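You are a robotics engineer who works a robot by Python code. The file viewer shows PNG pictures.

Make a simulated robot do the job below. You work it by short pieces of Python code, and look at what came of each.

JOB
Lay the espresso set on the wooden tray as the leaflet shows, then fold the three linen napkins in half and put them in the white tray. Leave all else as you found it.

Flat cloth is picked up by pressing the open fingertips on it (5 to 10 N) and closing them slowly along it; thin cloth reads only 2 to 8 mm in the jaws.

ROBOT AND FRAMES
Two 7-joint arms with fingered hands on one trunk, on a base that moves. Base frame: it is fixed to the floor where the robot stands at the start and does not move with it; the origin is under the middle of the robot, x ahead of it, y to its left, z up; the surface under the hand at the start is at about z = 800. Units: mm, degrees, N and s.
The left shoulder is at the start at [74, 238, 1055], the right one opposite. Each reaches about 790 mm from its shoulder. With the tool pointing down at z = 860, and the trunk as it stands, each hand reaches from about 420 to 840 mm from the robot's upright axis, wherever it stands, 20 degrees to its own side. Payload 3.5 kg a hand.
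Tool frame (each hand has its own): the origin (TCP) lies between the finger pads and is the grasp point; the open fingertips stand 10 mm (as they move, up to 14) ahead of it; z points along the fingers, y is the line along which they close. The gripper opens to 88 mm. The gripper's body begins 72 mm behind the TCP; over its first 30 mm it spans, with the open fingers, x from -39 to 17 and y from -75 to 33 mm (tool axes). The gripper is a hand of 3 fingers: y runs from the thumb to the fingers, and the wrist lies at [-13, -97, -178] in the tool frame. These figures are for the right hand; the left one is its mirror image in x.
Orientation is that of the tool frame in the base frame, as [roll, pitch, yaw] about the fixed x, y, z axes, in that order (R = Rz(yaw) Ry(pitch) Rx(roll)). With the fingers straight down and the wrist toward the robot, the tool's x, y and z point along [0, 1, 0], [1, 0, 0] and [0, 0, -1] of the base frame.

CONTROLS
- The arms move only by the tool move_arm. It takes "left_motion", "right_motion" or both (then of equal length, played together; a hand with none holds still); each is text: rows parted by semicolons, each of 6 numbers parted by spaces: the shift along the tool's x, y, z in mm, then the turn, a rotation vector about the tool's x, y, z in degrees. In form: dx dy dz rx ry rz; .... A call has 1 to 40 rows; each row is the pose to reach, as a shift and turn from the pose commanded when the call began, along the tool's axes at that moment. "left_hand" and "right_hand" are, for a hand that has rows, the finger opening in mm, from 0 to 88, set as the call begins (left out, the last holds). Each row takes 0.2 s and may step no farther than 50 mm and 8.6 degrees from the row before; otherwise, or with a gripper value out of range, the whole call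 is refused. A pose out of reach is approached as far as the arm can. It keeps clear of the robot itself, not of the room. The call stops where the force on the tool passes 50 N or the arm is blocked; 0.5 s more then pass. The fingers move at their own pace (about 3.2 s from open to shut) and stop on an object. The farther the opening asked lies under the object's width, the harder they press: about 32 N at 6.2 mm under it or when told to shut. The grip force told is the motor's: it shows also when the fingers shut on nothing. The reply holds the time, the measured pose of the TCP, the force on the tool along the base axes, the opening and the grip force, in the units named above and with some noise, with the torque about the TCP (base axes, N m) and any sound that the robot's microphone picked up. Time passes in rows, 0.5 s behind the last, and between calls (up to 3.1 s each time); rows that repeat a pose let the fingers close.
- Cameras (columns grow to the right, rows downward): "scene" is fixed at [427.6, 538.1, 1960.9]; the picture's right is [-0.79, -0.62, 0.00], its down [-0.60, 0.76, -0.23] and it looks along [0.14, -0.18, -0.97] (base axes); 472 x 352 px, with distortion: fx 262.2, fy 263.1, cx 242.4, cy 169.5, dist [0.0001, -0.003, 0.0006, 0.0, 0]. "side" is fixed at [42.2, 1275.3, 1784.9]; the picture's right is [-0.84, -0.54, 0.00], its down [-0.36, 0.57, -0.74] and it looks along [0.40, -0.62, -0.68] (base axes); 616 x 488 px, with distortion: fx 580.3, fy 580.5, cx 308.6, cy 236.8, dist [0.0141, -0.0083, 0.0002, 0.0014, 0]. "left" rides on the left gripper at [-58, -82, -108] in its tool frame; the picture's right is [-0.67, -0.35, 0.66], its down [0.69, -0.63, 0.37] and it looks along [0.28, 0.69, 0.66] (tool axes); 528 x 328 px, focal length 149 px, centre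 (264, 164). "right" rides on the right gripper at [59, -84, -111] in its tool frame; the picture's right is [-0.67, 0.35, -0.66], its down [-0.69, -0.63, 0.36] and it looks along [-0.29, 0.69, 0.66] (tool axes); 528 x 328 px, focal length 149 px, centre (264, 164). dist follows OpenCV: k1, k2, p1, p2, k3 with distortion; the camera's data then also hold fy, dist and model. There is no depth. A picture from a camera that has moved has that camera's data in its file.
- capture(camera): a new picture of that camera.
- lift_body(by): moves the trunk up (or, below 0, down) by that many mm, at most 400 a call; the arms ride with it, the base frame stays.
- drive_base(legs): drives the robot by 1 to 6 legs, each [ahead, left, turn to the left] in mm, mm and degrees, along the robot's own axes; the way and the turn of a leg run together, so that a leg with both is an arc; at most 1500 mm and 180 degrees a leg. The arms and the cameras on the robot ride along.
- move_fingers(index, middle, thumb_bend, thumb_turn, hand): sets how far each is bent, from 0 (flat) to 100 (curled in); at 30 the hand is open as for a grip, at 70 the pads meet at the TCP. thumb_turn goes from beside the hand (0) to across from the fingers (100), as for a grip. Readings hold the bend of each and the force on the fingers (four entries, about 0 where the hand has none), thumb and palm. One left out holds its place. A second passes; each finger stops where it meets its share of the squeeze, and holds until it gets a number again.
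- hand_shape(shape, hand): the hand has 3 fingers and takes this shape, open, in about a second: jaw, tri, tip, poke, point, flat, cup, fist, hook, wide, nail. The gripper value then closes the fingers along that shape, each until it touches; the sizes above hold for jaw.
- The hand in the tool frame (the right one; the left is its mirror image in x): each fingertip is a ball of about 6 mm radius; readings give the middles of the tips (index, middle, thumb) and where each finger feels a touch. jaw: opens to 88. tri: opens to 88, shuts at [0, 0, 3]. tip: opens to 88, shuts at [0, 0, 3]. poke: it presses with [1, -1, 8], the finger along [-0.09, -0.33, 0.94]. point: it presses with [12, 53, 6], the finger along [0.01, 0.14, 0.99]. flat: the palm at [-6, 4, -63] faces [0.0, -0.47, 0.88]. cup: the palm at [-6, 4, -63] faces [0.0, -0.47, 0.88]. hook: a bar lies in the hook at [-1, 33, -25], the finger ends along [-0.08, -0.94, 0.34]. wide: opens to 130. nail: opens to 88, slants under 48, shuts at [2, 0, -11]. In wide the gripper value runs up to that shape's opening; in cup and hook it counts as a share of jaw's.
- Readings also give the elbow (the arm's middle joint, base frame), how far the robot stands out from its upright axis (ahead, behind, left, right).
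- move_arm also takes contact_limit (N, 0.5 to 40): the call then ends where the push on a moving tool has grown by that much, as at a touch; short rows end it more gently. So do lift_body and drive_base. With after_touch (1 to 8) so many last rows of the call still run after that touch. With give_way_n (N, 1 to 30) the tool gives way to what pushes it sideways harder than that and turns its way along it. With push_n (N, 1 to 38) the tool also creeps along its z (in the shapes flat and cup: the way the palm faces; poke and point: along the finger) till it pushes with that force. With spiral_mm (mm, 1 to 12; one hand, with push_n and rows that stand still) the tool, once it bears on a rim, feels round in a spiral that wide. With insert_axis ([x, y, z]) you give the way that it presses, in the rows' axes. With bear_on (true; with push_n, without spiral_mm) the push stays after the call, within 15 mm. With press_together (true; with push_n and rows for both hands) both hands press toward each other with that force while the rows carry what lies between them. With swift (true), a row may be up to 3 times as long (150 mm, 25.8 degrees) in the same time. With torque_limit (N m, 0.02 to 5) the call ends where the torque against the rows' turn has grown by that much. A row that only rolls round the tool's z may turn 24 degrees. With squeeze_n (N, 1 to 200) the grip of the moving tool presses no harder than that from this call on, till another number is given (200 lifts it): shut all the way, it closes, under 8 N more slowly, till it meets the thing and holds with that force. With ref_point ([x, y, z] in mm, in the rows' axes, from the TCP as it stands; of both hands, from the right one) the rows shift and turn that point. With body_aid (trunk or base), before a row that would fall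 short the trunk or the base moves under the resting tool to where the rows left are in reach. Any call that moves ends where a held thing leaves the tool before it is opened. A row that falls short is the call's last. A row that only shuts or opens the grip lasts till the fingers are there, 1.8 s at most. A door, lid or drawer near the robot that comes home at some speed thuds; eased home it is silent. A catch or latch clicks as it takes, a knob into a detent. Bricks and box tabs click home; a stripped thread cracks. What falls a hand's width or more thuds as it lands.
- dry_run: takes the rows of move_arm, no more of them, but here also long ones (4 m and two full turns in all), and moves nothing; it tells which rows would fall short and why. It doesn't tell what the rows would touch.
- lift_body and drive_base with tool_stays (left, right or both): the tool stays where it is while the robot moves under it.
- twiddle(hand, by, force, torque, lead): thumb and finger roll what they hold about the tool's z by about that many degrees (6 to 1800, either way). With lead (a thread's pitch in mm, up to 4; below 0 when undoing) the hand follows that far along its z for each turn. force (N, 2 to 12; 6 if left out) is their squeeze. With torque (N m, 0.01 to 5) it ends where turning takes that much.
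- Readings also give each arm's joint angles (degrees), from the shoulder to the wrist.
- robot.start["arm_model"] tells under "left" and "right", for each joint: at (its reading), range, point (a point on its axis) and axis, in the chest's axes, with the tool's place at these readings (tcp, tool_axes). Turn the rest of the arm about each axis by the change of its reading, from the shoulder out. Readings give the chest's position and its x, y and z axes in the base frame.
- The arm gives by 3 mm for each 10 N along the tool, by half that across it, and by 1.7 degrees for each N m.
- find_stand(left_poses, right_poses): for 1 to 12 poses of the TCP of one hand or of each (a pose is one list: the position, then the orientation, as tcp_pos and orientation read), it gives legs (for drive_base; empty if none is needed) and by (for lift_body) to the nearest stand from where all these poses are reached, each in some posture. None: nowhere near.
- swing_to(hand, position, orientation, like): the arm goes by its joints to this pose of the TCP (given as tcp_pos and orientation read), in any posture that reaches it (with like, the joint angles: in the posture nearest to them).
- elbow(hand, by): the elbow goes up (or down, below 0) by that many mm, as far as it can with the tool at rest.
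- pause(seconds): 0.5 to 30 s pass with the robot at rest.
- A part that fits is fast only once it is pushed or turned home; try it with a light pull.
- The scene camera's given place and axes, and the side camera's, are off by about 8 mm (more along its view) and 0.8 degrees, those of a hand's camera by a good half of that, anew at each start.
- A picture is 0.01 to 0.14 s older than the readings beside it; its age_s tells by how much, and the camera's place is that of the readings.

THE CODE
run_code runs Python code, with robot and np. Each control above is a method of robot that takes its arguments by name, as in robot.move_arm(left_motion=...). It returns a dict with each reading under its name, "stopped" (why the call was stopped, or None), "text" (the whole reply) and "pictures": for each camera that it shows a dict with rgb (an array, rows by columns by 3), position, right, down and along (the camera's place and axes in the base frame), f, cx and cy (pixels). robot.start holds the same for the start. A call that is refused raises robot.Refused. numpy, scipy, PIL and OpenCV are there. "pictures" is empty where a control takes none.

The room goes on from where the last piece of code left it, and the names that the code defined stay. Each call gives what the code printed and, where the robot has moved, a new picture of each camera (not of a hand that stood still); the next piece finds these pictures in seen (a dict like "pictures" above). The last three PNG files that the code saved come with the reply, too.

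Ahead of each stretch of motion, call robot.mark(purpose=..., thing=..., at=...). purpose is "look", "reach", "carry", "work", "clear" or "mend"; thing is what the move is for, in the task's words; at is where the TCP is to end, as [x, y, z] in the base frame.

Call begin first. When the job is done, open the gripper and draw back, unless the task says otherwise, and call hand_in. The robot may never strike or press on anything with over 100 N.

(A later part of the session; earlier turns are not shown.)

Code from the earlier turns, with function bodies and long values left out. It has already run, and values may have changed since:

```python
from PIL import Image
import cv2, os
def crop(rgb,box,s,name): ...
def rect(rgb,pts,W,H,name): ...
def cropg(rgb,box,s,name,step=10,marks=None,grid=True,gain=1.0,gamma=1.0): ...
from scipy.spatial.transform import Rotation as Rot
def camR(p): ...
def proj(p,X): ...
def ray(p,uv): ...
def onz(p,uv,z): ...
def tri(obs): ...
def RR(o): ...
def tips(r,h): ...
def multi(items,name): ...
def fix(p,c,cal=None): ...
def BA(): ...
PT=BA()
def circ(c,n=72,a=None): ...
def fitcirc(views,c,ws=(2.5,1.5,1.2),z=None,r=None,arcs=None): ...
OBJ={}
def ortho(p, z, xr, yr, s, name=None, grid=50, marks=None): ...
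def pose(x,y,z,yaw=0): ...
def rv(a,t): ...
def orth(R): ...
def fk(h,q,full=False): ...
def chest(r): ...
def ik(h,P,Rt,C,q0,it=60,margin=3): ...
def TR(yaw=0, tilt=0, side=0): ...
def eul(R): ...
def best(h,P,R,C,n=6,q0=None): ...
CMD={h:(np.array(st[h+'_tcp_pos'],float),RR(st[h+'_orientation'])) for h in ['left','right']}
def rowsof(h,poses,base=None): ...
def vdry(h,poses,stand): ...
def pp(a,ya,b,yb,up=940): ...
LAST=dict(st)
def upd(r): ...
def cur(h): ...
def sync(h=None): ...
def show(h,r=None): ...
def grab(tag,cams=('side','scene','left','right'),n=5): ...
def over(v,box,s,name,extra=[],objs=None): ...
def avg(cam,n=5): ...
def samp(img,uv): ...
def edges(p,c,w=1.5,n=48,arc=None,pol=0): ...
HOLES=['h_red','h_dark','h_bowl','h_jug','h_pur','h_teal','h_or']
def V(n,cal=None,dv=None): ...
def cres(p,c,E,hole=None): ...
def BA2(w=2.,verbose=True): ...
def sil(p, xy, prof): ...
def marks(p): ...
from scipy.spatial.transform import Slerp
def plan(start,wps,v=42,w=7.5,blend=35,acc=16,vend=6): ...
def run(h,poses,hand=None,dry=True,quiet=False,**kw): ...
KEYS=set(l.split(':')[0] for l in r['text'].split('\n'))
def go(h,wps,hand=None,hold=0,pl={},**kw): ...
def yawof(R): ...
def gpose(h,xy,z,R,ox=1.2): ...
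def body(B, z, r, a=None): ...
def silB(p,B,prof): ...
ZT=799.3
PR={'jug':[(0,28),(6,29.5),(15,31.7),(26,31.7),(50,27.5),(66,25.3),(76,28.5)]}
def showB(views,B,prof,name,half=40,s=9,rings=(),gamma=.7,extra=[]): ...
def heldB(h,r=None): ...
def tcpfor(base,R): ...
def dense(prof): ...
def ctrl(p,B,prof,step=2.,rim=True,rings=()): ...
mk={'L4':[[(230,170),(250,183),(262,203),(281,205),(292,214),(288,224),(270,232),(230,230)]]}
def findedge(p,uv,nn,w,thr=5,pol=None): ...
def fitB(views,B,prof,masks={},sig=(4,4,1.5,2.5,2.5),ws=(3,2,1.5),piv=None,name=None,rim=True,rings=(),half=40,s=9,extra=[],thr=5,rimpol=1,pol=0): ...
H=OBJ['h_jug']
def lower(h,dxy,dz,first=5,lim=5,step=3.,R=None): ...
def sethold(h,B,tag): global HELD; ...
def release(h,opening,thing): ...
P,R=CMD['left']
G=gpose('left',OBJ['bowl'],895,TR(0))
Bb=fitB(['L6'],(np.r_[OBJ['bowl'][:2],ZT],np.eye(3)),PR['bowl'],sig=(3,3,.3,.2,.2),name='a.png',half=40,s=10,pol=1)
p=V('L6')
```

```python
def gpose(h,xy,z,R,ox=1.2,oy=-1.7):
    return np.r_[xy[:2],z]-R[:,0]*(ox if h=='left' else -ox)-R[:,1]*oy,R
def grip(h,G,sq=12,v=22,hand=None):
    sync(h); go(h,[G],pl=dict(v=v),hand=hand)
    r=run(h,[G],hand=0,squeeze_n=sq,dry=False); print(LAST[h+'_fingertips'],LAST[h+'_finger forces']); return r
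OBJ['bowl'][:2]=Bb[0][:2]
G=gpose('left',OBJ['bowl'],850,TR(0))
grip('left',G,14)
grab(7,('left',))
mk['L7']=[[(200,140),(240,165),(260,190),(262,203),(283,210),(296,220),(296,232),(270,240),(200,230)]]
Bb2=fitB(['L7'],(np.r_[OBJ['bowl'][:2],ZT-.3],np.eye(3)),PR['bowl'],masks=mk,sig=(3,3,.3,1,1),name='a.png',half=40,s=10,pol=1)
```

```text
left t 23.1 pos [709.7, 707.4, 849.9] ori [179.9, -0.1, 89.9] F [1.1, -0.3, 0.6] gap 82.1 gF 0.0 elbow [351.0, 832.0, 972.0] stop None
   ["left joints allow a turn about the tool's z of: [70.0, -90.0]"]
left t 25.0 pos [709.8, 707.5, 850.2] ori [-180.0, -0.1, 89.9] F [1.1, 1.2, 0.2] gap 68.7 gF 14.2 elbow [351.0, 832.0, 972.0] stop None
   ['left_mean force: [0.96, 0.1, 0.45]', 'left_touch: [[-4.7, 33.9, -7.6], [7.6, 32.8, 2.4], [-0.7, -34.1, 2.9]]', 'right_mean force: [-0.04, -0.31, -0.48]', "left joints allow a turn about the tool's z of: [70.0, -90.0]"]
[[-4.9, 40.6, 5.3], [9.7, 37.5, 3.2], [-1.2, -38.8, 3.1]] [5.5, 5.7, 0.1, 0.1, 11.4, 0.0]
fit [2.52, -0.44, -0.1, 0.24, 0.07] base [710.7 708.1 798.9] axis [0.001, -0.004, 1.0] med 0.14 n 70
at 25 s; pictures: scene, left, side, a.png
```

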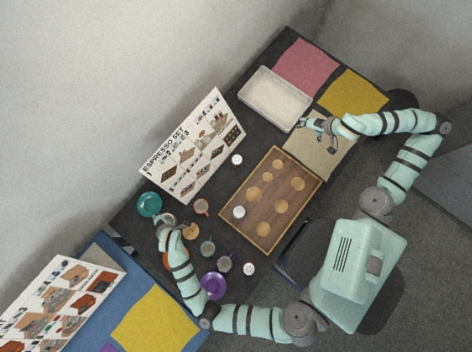

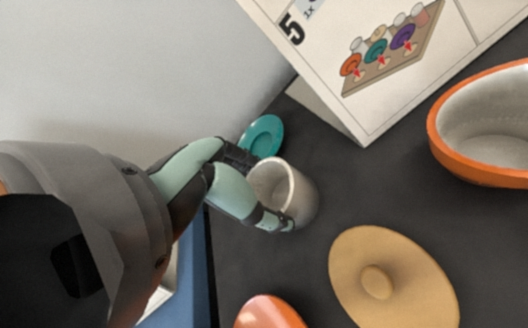

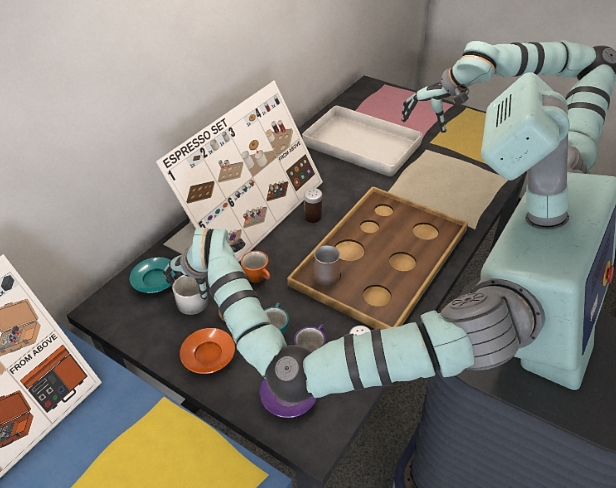

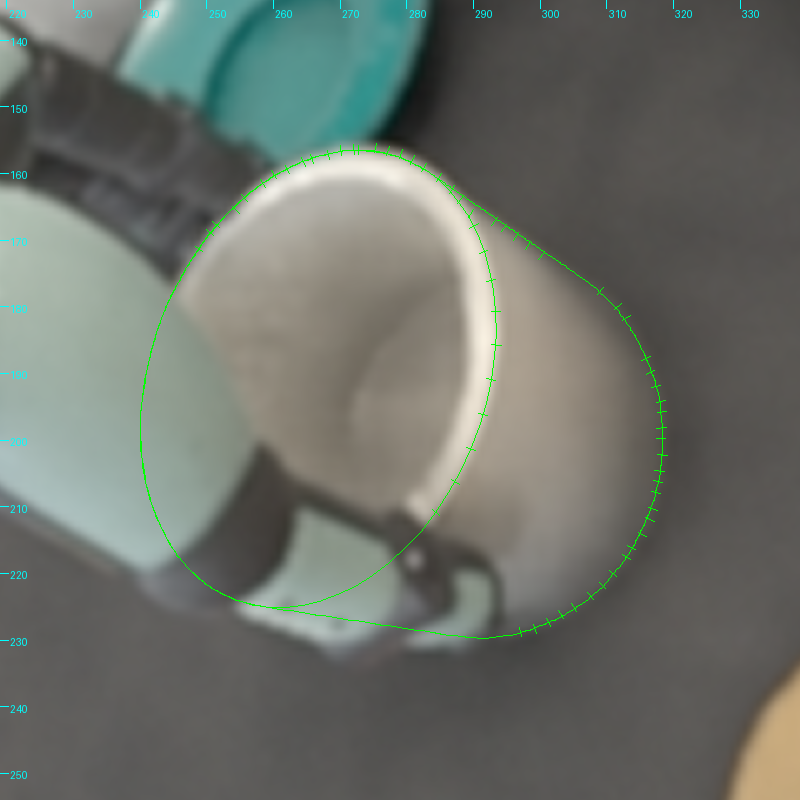

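```python
sethold('left',Bb2,7); Pg,Rg=cur('left'); sync('left')
R1=TR(-25); H=OBJ['h_bowl']
robot.mark(purpose='carry',thing='sugar bowl',at=[496,389,858])
Pe,_=tcpfor([H[0],H[1],H[2]+10],R1)
go('left',[(Pg+[0,0,100],Rg),([Pe[0],Pe[1],955],R1),(Pe,R1)],pl=dict(v=38,blend=45))
print(LAST['left_fingertips'],LAST.get('left_touch'),LAST['left_joint angles'])
grab(8,('left','side','scene'))
mk['L8']=mk['L7']
Bb3=fitB(['L8'],heldB('left'),PR['bowl'],masks=mk,sig=(3,3,.7,2.5,2.5),name='a.png',half=40,s=10,extra=[circ(H)]); print(H)
over('L8',(280,0,528,328),3,'c.png',objs=HOLES+['darktop'])
```

```text
left t 29.7 pos [495.7, 388.6, 874.0] ori [180.0, -0.1, 65.4] F [-1.5, 0.0, -2.4] gap 68.5 gF 13.7 elbow [406.0, 719.0, 980.0] stop None
   ['left_touch: [[-5.0, 34.1, -8.1], [8.1, 34.3, 2.4], [-0.5, -34.0, 3.7]]', "left joints allow a turn about the tool's z of: [140.0, -50.0]"]
[[-4.9, 40.6, 5.3], [9.1, 37.3, 2.9], [0.3, -37.6, 3.0]] [[-5.0, 34.1, -8.1], [8.1, 34.3, 2.4], [-0.5, -34.0, 3.7]] [83.0, 33.5, -56.7, 116.9, 81.7, -111.9, 101.6]
fit [-0.66, 0.13, -0.05, -1.0, 0.4] base [495.8 388.  822.7] axis [0.006, 0.013, 1.0] med 0.14 n 68
[495.7 389.3 813.6  36.1]
at 30 s; pictures: scene, left, side, a.png, c.png
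```

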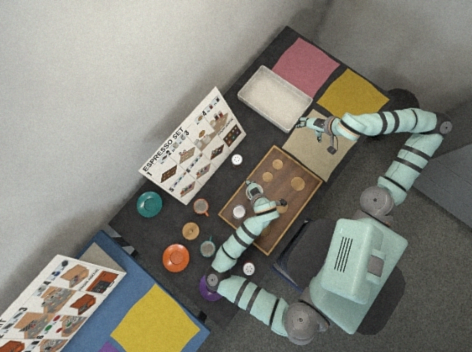

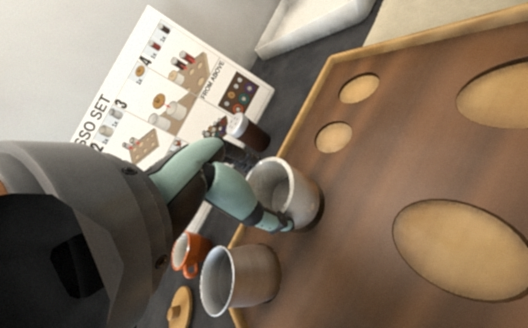

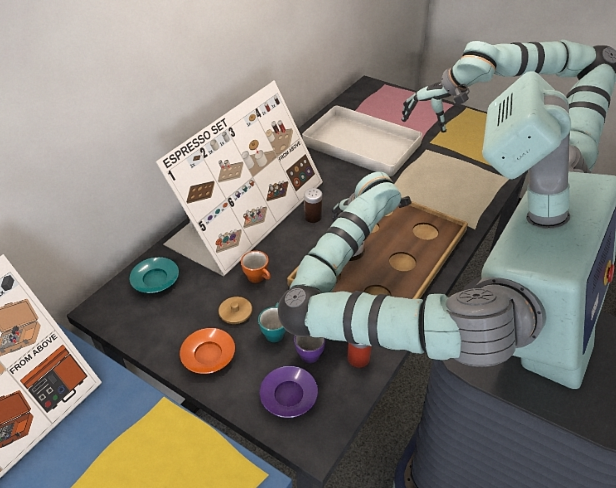

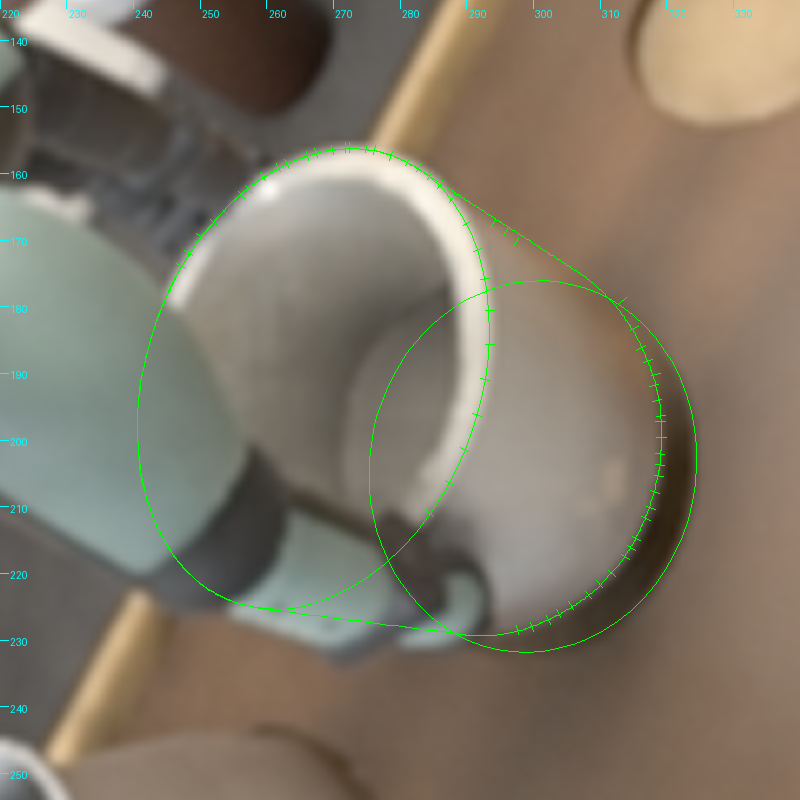

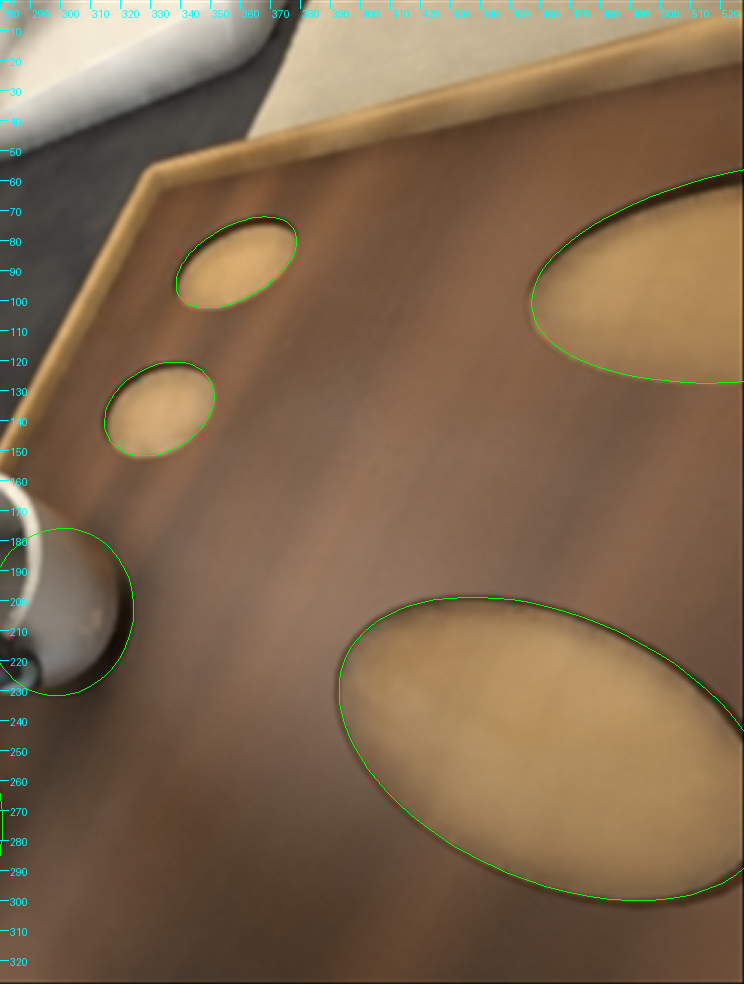

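```python
sethold('left',Bb3,8)
lower('left',(0,0.8),17)
print(heldB('left')[0])
grab(9,('left',)); mk['L9']=mk['L7']
Bb4=fitB(['L9'],heldB('left'),PR['bowl'],masks=mk,sig=(3,3,2,2.5,2.5),name='a.png',half=40,s=10,extra=[circ(H)]); print(H)
```

```text
left t 31.2 pos [496.1, 389.6, 858.0] ori [-179.9, -0.1, 65.4] F [0.0, 1.0, 0.5] gap 68.5 gF 14.0 elbow [402.0, 721.0, 969.0] stop None
   ['left_touch: [[-6.1, 34.3, -8.8], [8.3, 32.9, 2.8], [-0.3, -33.3, 3.2]]', "left joints allow a turn about the tool's z of: [140.0, -50.0]"]
[[-4.9, 40.6, 5.3], [9.1, 37.3, 2.9], [0.3, -37.6, 3.0]] [[-6.1, 34.3, -8.8], [8.3, 32.9, 2.8], [-0.3, -33.3, 3.2]]
[496.1 389.1 806.7]
fit [0.2, -0.17, -0.18, -0.47, -0.08] base [496.3 388.5 806.5] axis [0.007, 0.021, 1.0] med 0.27 n 72
[495.7 389.3 813.6  36.1]
at 31 s; pictures: scene, left, side, a.png
```

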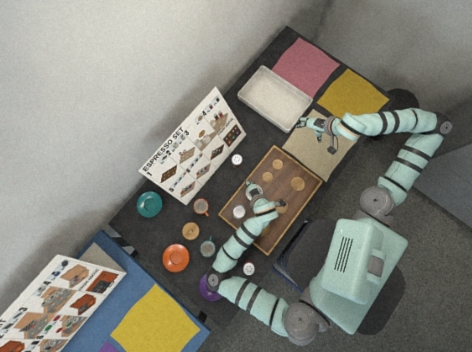

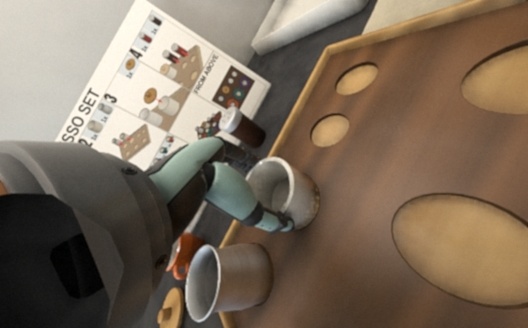

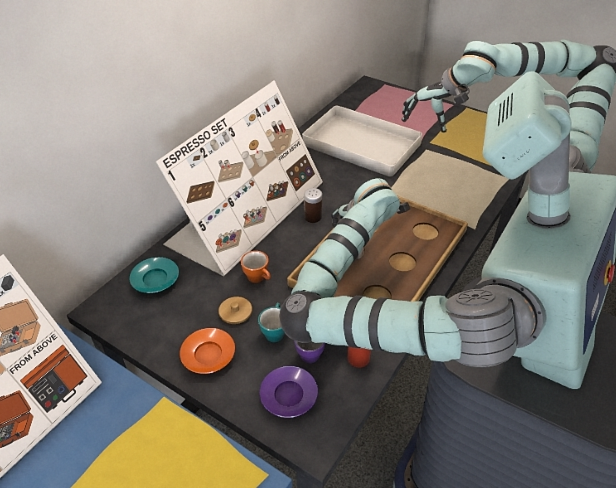

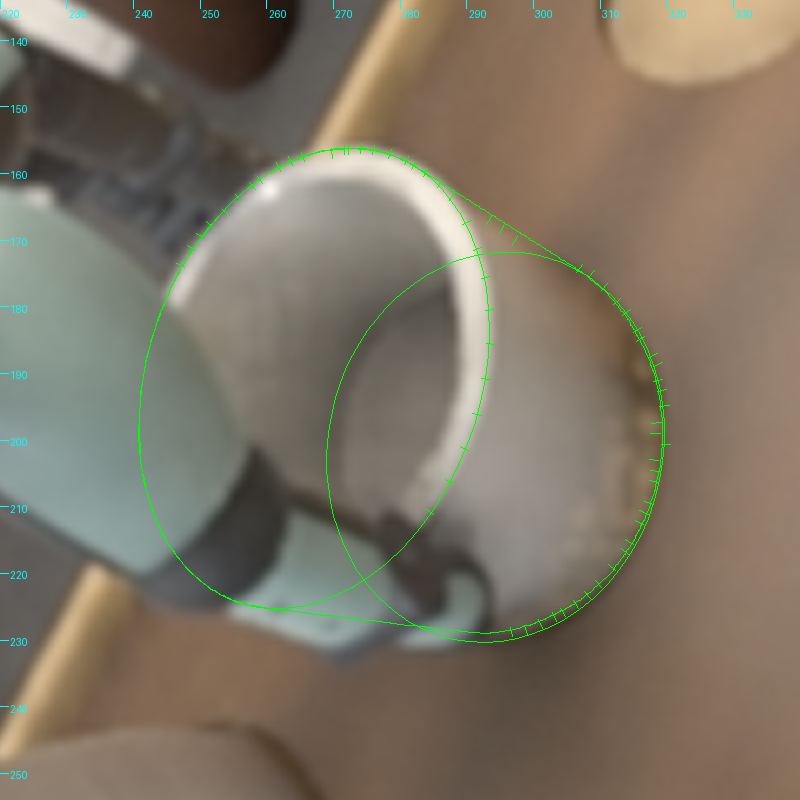

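```python
def release(h,opening,thing,up=40,fwd=(0,0)):
    P,R=CMD[h]; robot.mark(purpose='clear',thing=thing,at=[round(float(v)) for v in P+[fwd[0],fwd[1],up]])
    run(h,[(P,R)],hand=opening,dry=False,quiet=True)
    if up: go(h,[(P+[fwd[0],fwd[1],up],R)],pl=dict(v=30,vend=14))
release('left',86,'sugar bowl',up=45)
P,R=CMD['left']
robot.mark(purpose='reach',thing='lid of the sugar bowl',at=[613,678,824])
G=gpose('left',OBJ['lid'],855,TR(0),ox=1.6,oy=-0.5)
go('left',[(P+[10,30,22],R),([G[0][0]-8,G[0][1]-15,915],TR(0)),G],hand=34)
print(LAST['left_fingertips'])
grab(10,('left','side','scene'))
kn,q=fitcirc([V('L6'),V('L7'),V('L10'),V('side0')],[*OBJ['lid'][:2],825,7.5],ws=(2,1.5)); print(kn,q)
it=[]
for v in ['L6','L7','L10']:
    p=V(v); c=proj(p,kn[:3])[0].astype(int); it.append((p['rgb'],(c[0]-45,c[1]-45,c[0]+45,c[1]+45),6,dict(marks=[proj(p,circ(kn)),proj(p,circ(OBJ['lid'])),proj(p,circ([*kn[:2],OBJ['lid'][2],kn[3]]))])))
multi(it,'a.png')
showB(['side10','scene10'],(np.r_[H[:2],806.6],np.eye(3)),PR['bowl'],'b.png',half=28,s=13)
```

```text
['left_mean force: [1.44, 0.67, -0.19]', 'right_mean force: [-0.27, -0.29, -0.6]', "left joints allow a turn about the tool's z of: [140.0, -50.0]"]
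left t 34.2 pos [495.7, 390.2, 902.3] ori [-179.9, 0.0, 65.4] F [0.2, 0.7, 0.7] gap 82.3 gF 0.1 elbow [411.0, 718.0, 999.0] stop None
   ["left joints allow a turn about the tool's z of: [130.0, -80.0]"]
left t 37.0 pos [614.9, 677.3, 855.0] ori [-179.8, 0.1, 89.5] F [0.8, -1.4, -0.6] gap 33.7 gF 0.0 elbow [306.0, 880.0, 976.0] stop None
   ["left joints allow a turn about the tool's z of: [130.0, -70.0]"]
[[-5.2, 21.8, 3.8], [9.9, 23.2, 2.4], [0.2, -23.5, 1.5]]
[613.2 678.8 827.7   8.3] 0.3
at 37 s; pictures: scene, left, side, a.png, b.png
```

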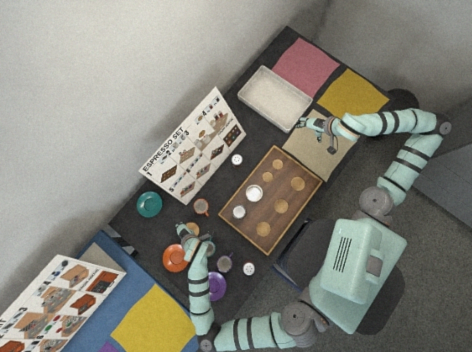

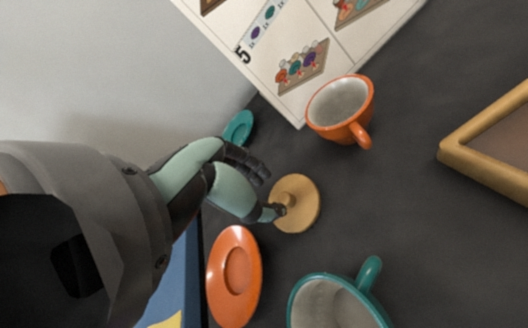

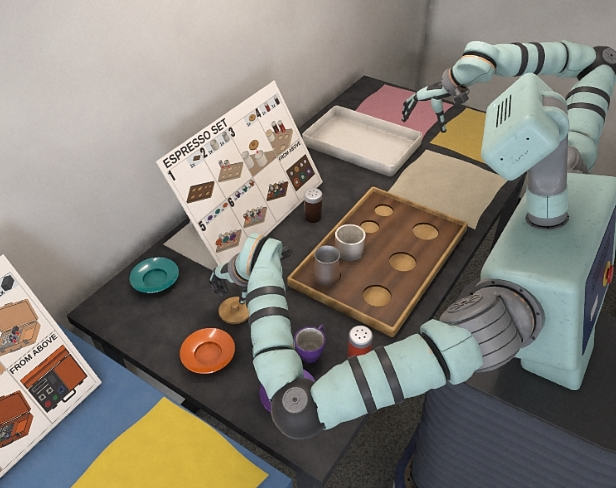

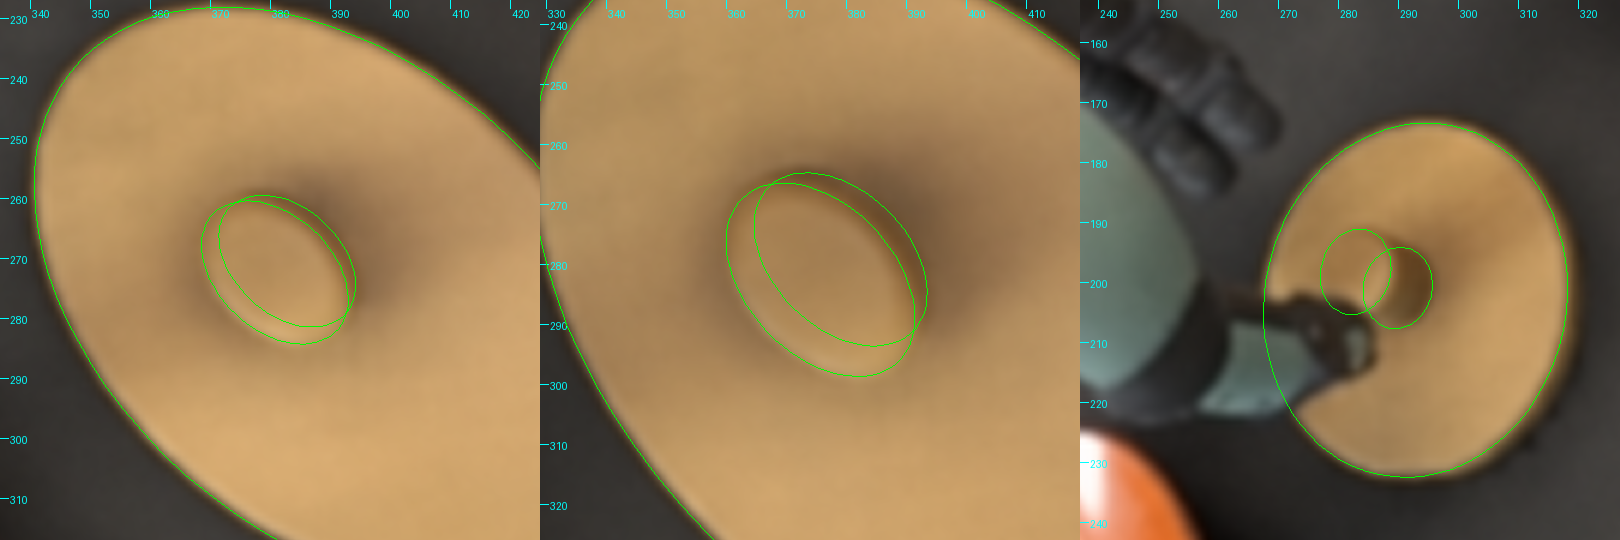

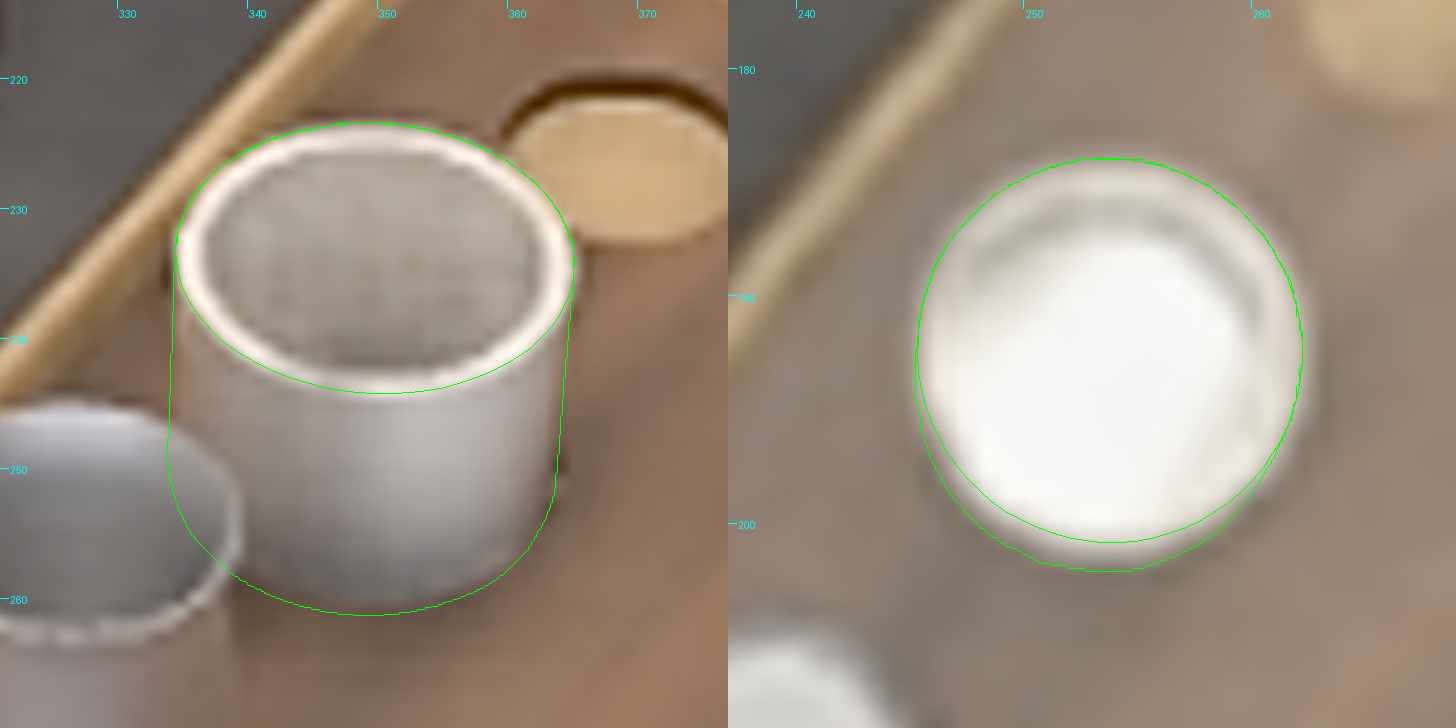

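```python
G=gpose('left',kn,824.3,TR(0),ox=1.8,oy=-0.5)
grip('left',G,12,v=18)
grab(11,('left',))
PR['lid']=[(0,29),(7,29),(7.01,35.9),(13,35.9)]
mk['L11']=[[(200,140),(240,155),(275,175),(280,195),(290,205),(285,220),(255,226),(200,230)]]
Bl=fitB(['L11'],(np.r_[OBJ['lid'][:2],ZT],np.eye(3)),PR['lid'],masks=mk,sig=(3,3,.3,1.5,1.5),piv=20,name='a.png',half=40,s=10,pol=1)
```

```text
left t 37.9 pos [614.0, 677.3, 824.4] ori [179.8, -0.1, 90.0] F [-0.4, 0.2, -0.8] gap 33.7 gF 0.0 elbow [301.0, 879.0, 960.0] stop None
   ["left joints allow a turn about the tool's z of: [140.0, -60.0]"]
left t 39.6 pos [613.9, 677.4, 824.8] ori [179.8, -0.2, 90.0] F [-0.4, 0.0, -0.6] gap 9.9 gF 8.4 elbow [301.0, 879.0, 961.0] stop None
   ['left_mean force: [-0.31, 0.23, -0.54]', 'left_touch: [[-3.3, 7.7, 3.1], [6.6, 7.2, 4.0], [0.0, -8.2, 2.4]]', 'right_mean force: [-0.09, -0.45, -1.03]', "left joints allow a turn about the tool's z of: [140.0, -60.0]"]
[[-5.6, 11.5, 2.3], [10.2, 9.8, 4.4], [-1.2, -12.3, 2.3]] [4.4, 3.4, 0.1, 0.0, 8.0, 0.0]
fit [1.99, -0.46, 0.07, -0.44, 0.79] base [614.9 678.1 799.4] axis [0.014, 0.008, 1.0] med 0.08 n 67
at 40 s; pictures: scene, left, side, a.png
```

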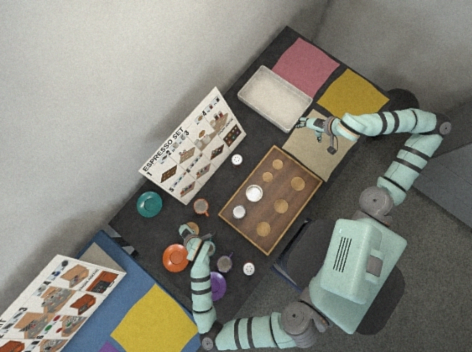

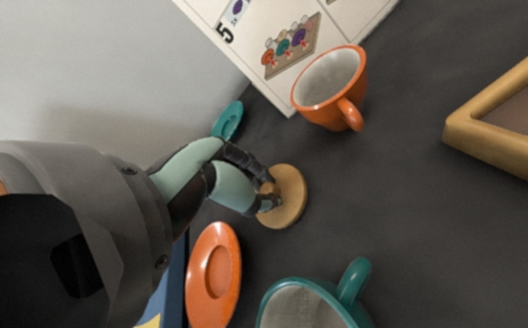

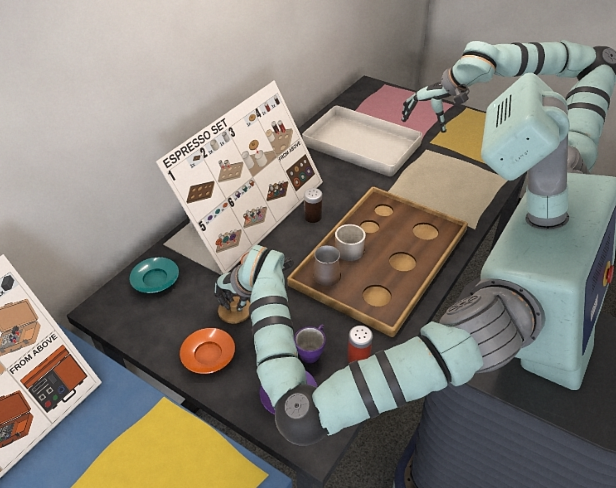

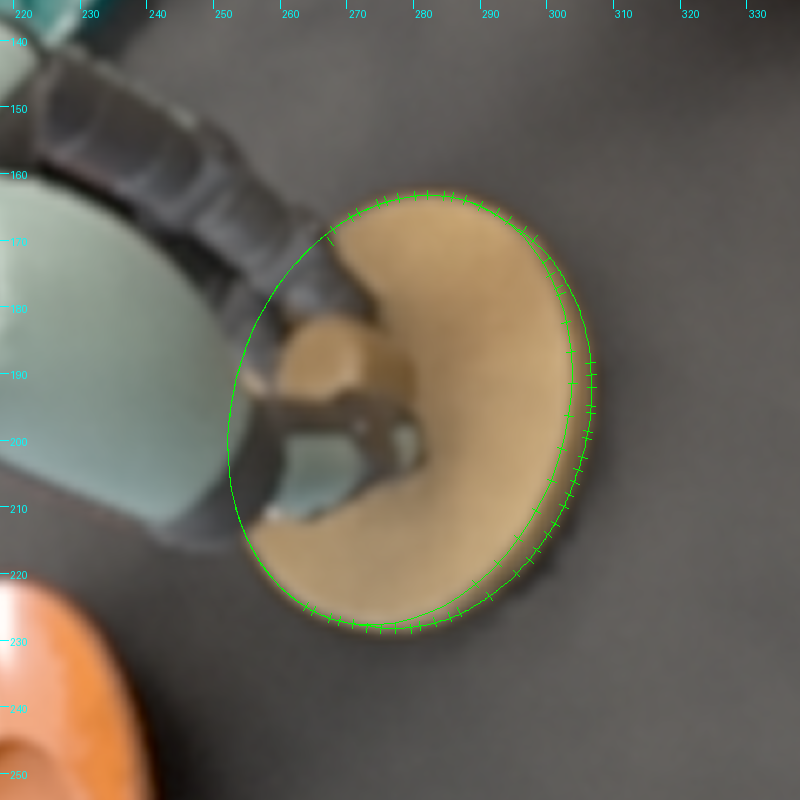

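```python
bw,q=fitcirc([V('side10'),V('scene10')],[H[0],H[1],865.6,35.5],ws=(1.2,1.),z=865.6); print(bw,q)
sethold('left',Bl,11); Pg,Rg=cur('left'); sync('left')
R1=TR(-25)
robot.mark(purpose='carry',thing='lid of the sugar bowl',at=[496,389,884])
Pe,_=tcpfor([496,389.2,865.6+12],R1)
go('left',[(Pg+[0,0,105],Rg),([Pe[0],Pe[1],940],R1),(Pe,R1)],pl=dict(v=38,blend=40))
print(LAST['left_fingertips'],LAST.get('left_touch'),LAST['left_joint angles'])
grab(12,('left',))
mk['L12']=mk['L11']
Bl2=fitB(['L12'],heldB('left'),PR['lid'],masks=mk,sig=(3,3,.7,2.5,2.5),piv=20,name='a.png',half=40,s=10,extra=[circ(bw)])
```

```text
[495.3 389.9 865.6  35.4] 0.1
left t 43.0 pos [496.0, 387.3, 903.5] ori [179.8, 0.1, 65.5] F [-0.3, 0.4, 0.3] gap 8.8 gF 8.4 elbow [412.0, 716.0, 1003.0] stop None
   ['left_touch: [[-3.2, 7.2, 2.0], [7.2, 7.2, 4.3], [-0.4, -7.6, 2.8]]', "left joints allow a turn about the tool's z of: [130.0, -80.0]"]
[[-5.6, 11.5, 2.3], [8.8, 9.4, 4.4], [1.0, -11.9, 3.4]] [[-3.2, 7.2, 2.0], [7.2, 7.2, 4.3], [-0.4, -7.6, 2.8]] [87.2, 34.3, -55.2, 116.7, 87.1, -113.9, 103.4]
fit [-0.49, 1.07, -0.38, -0.9, 0.34] base [496.5 388.2 877.7] axis [0.024, 0.022, 0.999] med 0.13 n 64
at 43 s; pictures: scene, left, side, a.png
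```

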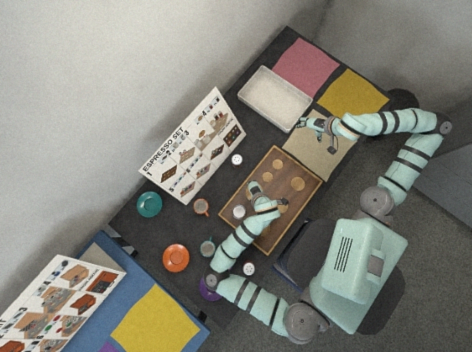

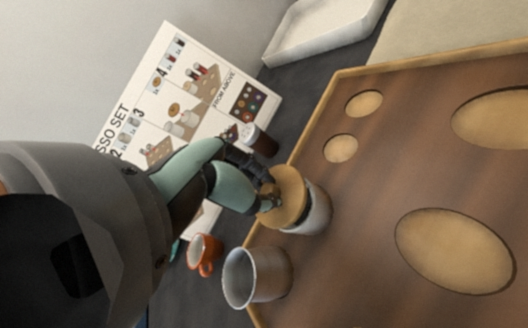

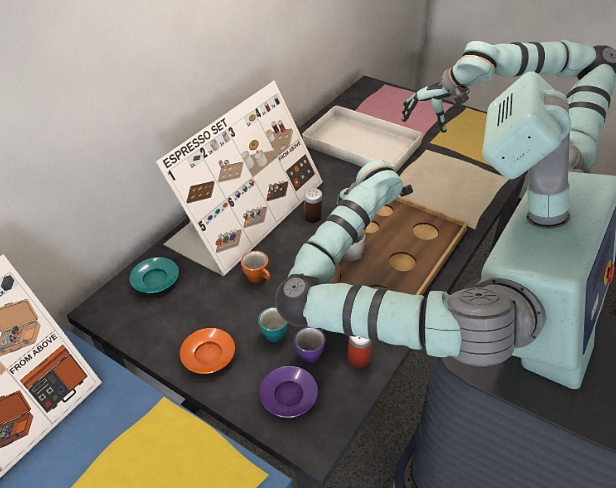

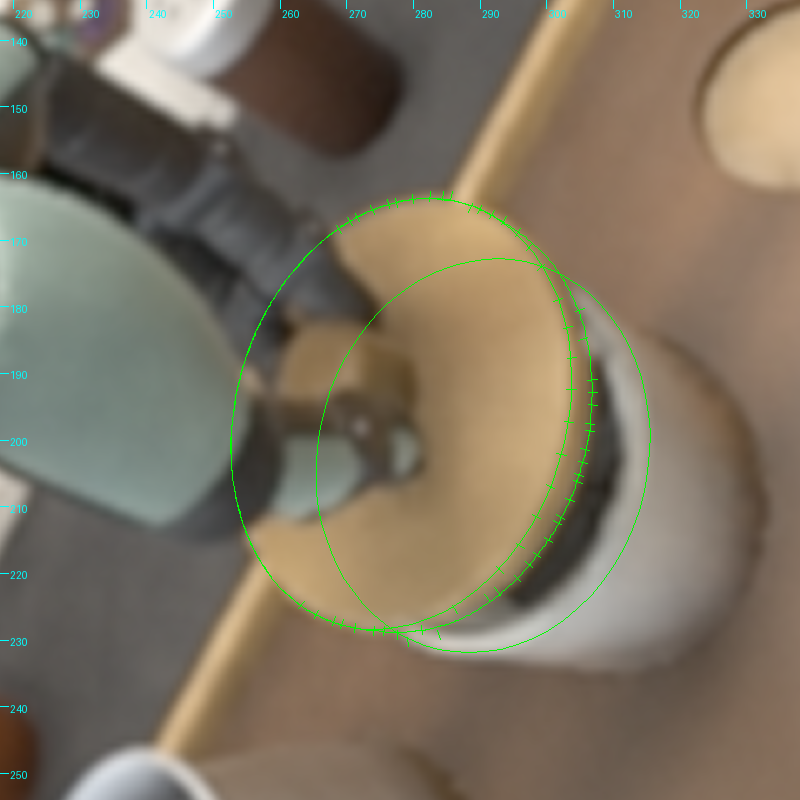

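```python
sethold('left',Bl2,12)
lower('left',(-0.9,1.3),21,first=6)
print(heldB('left')[0])
grab(13,('left',)); mk['L13']=mk['L11']
Bl3=fitB(['L13'],heldB('left'),PR['lid'],masks=mk,sig=(3,3,2,2.5,2.5),piv=20,name='a.png',half=40,s=10,extra=[circ(bw)])
```

```text
left t 44.6 pos [495.6, 389.1, 883.5] ori [179.8, 0.1, 65.5] F [-0.3, 0.9, 0.3] gap 9.2 gF 8.0 elbow [408.0, 720.0, 987.9] stop None
   ['left_touch: [[-2.7, 7.6, 2.9], [7.0, 6.3, 4.0], [0.6, -8.6, 2.7]]', "left joints allow a turn about the tool's z of: [140.0, -80.0]"]
[[-4.7, 10.5, 2.5], [8.8, 9.4, 4.4], [0.4, -12.9, 2.9]] [[-2.7, 7.6, 2.9], [7.0, 6.3, 4.0], [0.6, -8.6, 2.7]]
[496.1 390.  857.7]
fit [1.51, 0.99, -1.12, -0.64, -2.74] base [498.6 390.7 856.6] axis [-0.024, 0.033, 0.999] med 0.48 n 64
at 45 s; pictures: scene, left, side, a.png
```

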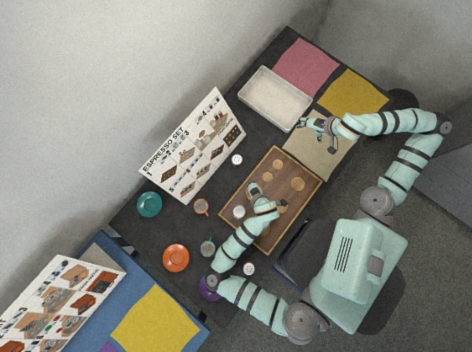

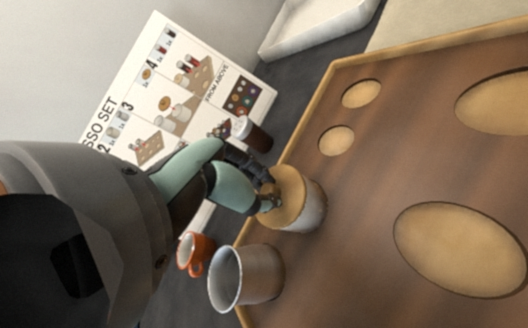

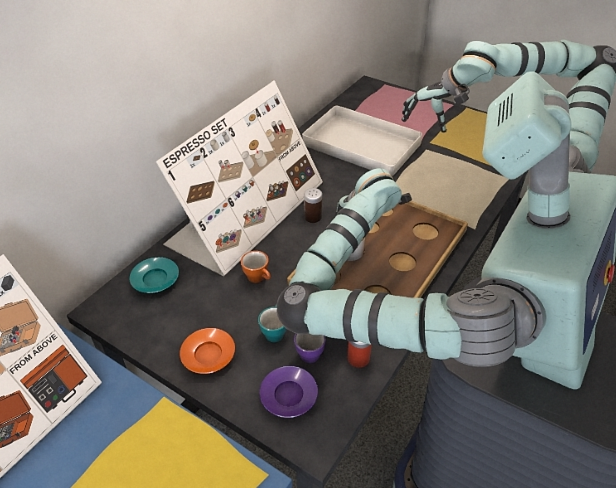

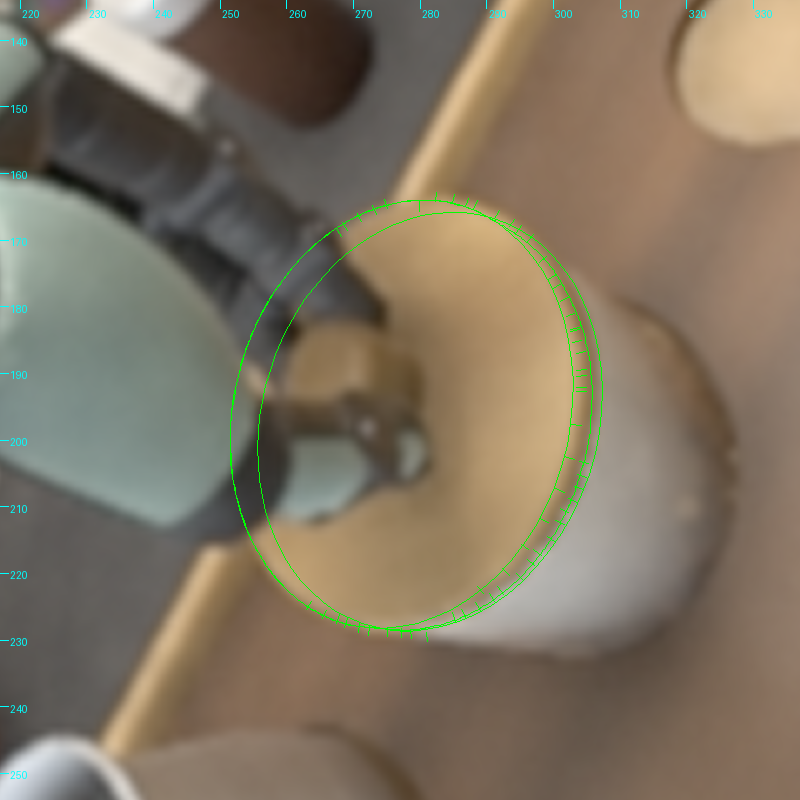

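```python
def resample(ps,n,start):
    allp=[start]+list(ps); t=np.linspace(0,len(ps),n+1)[1:]; sl=Slerp(np.arange(len(allp)),Rot.from_matrix(np.array([R for _,R in allp])))
    Pa=np.array([p for p,_ in allp]); return [(np.array([np.interp(s,np.arange(len(allp)),Pa[:,k]) for k in range(3)]),sl(s).as_matrix()) for s in t]
def run2(pl_,pr_,lh=None,rh=None,dry=True,**kw):
    a=dict(left_motion=rowsof('left',pl_),right_motion=rowsof('right',pr_))
    if dry:
        d=robot.dry_run(**a)
        if 'every row' not in d['text'] or 'short' in d['text']: print('DRY:',d['text']); raise RuntimeError('dry run')
    if lh is not None: a['left_hand']=lh
    if rh is not None: a['right_hand']=rh
    r=upd(robot.move_arm(**a,**kw))
    if r['stopped'] or 'push_n' in kw: sync()
    else: CMD['left']=(np.array(pl_[-1][0],float),pl_[-1][1]); CMD['right']=(np.array(pr_[-1][0],float),pr_[-1][1])
    show('left'); show('right')
    ex=[l for l in r['text'].split('\n') if l.split(':')[0] not in KEYS and 'joints allow' not in l]
    if ex: print('  ',ex)
    return r
def go2(wl,wr,lh=None,rh=None,pl={},hold=0,**kw):
    a=plan(CMD['left'],wl,**pl); b=plan(CMD['right'],wr,**pl); n=max(len(a),len(b))
    a=resample(a,n,CMD['left']); b=resample(b,n,CMD['right'])
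    return run2(a+[a[-1]]*hold,b+[b[-1]]*hold,lh,rh,**kw)
release('left',36,'lid of the sugar bowl',up=0)
sync('right'); P,R=CMD['left']
robot.mark(purpose='reach',thing='dark shaker',at=[640,323,865])
G=gpose('right',PT['darktop'],912,TR(15),oy=-1)
go2([(P+[0,0,55],R),([740,760,930],TR(0))],[([G[0][0]-25,G[0][1]-25,955],TR(15)),G],rh=66)
grab(14,('right','side','scene','left'))
PR['shaker']=[(0,20.5),(2,21.5),(68,21.5),(68.01,22.5),(78,22.5),(80,21)]
p=V('R14'); B=(np.r_[PT['darktop'][:2],ZT],np.eye(3))
cropg(p['rgb'],(0,0,330,328),4,'a.png',marks=silB(p,B,PR['shaker'])+[proj(p,circ(OBJ[n])) for n in ['h_dark','h_red']]+list(proj(p,tips(LAST,'right'))))
```

```text
['left_mean force: [-0.15, 1.25, -0.16]', 'right_mean force: [-0.37, 0.05, -1.31]', "left joints allow a turn about the tool's z of: [140.0, -80.0]"]
left t 50.0 pos [741.5, 759.5, 929.8] ori [-179.8, -0.1, 89.6] F [-1.0, 0.9, -0.3] gap 35.2 gF 0.0 elbow [371.0, 820.0, 1021.0] stop None
right t 50.0 pos [639.5, 325.1, 913.7] ori [-179.9, 0.0, 105.0] F [-0.5, -1.2, -0.4] gap 65.5 gF 0.1 elbow [393.0, 43.0, 1081.0] stop None
at 50 s; pictures: scene, right, left, side, a.png
```

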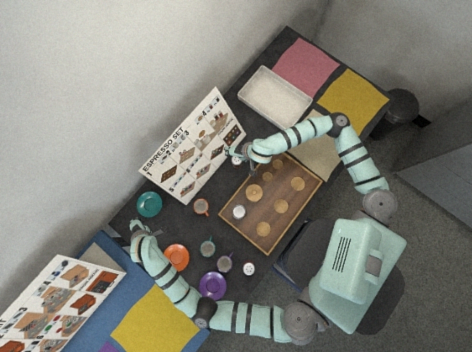

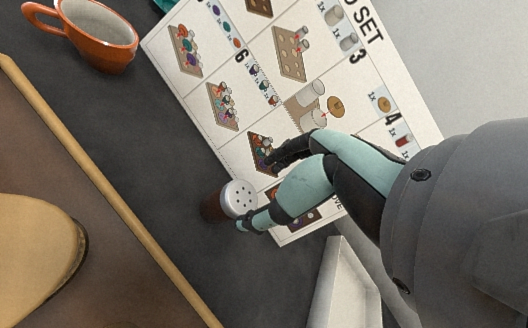

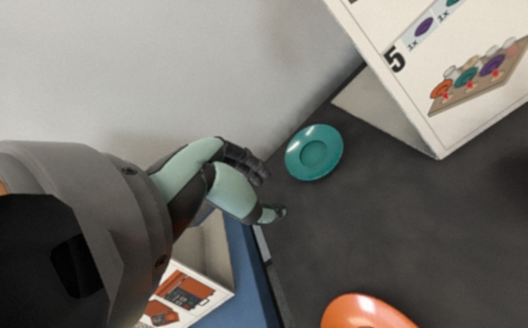

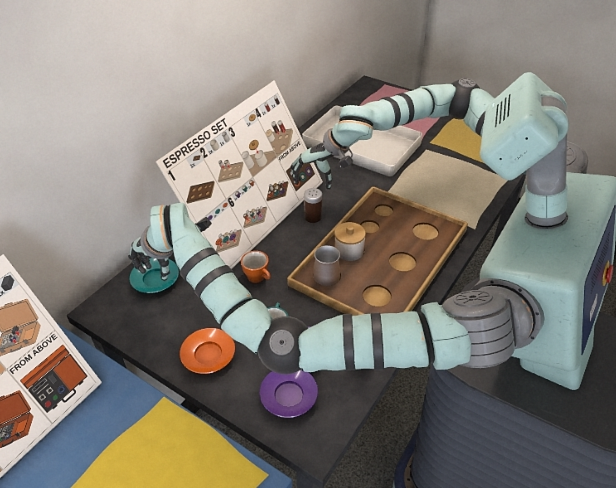

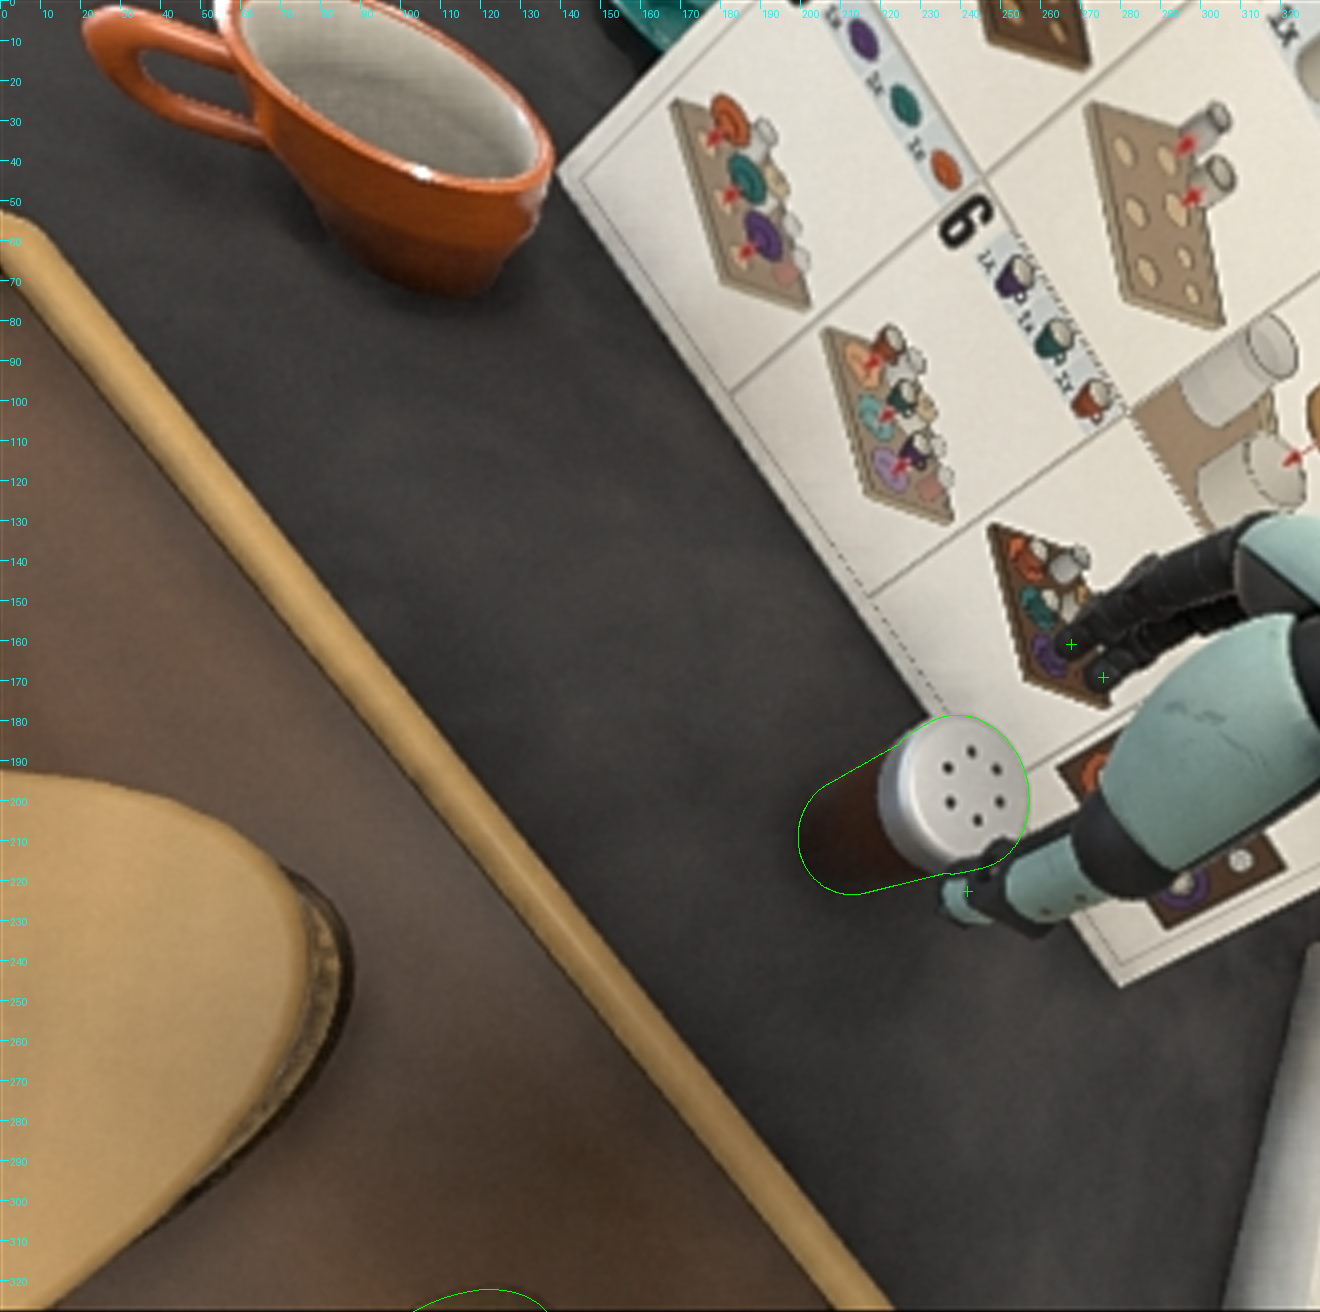

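```python
grab(14,('right',),12)
def leaf(v,u0,u1,v0,v1,s):
    TL,TR_,BL,BR=[PT[k] for k in ['lTL','lTR','lBL','lBR']]
    p=V(v); U,W=np.meshgrid(np.linspace(u0,u1,int(420*(u1-u0)*s)),np.linspace(v0,v1,int(300*(v1-v0)*s)))
    X=(TL*((1-U)*(1-W))[...,None]+TR_*(U*(1-W))[...,None]+BL*((1-U)*W)[...,None]+BR*(U*W)[...,None])
    uv=proj(p,X.reshape(-1,3)).reshape(*U.shape,2).astype(np.float32)
    return np.clip(cv2.remap(p['rgb'].astype(np.float32),uv[...,0],uv[...,1],cv2.INTER_LANCZOS4),0,255)
Image.fromarray((255*(leaf('R14',.25,.75,.52,.95,7.5)/255)**.7).astype(np.uint8)).save('a.png')
ims=[leaf(v,.73,.99,.64,.94,5) for v in ['R1','L8','L9','L12','L13','side0']]
o=np.concatenate([np.concatenate(ims[:3],1),np.concatenate(ims[3:],1)],0)
Image.fromarray((255*(o/255)**.6).astype(np.uint8)).save('b.png')
```

```text
at 50 s; pictures: a.png, b.png
```

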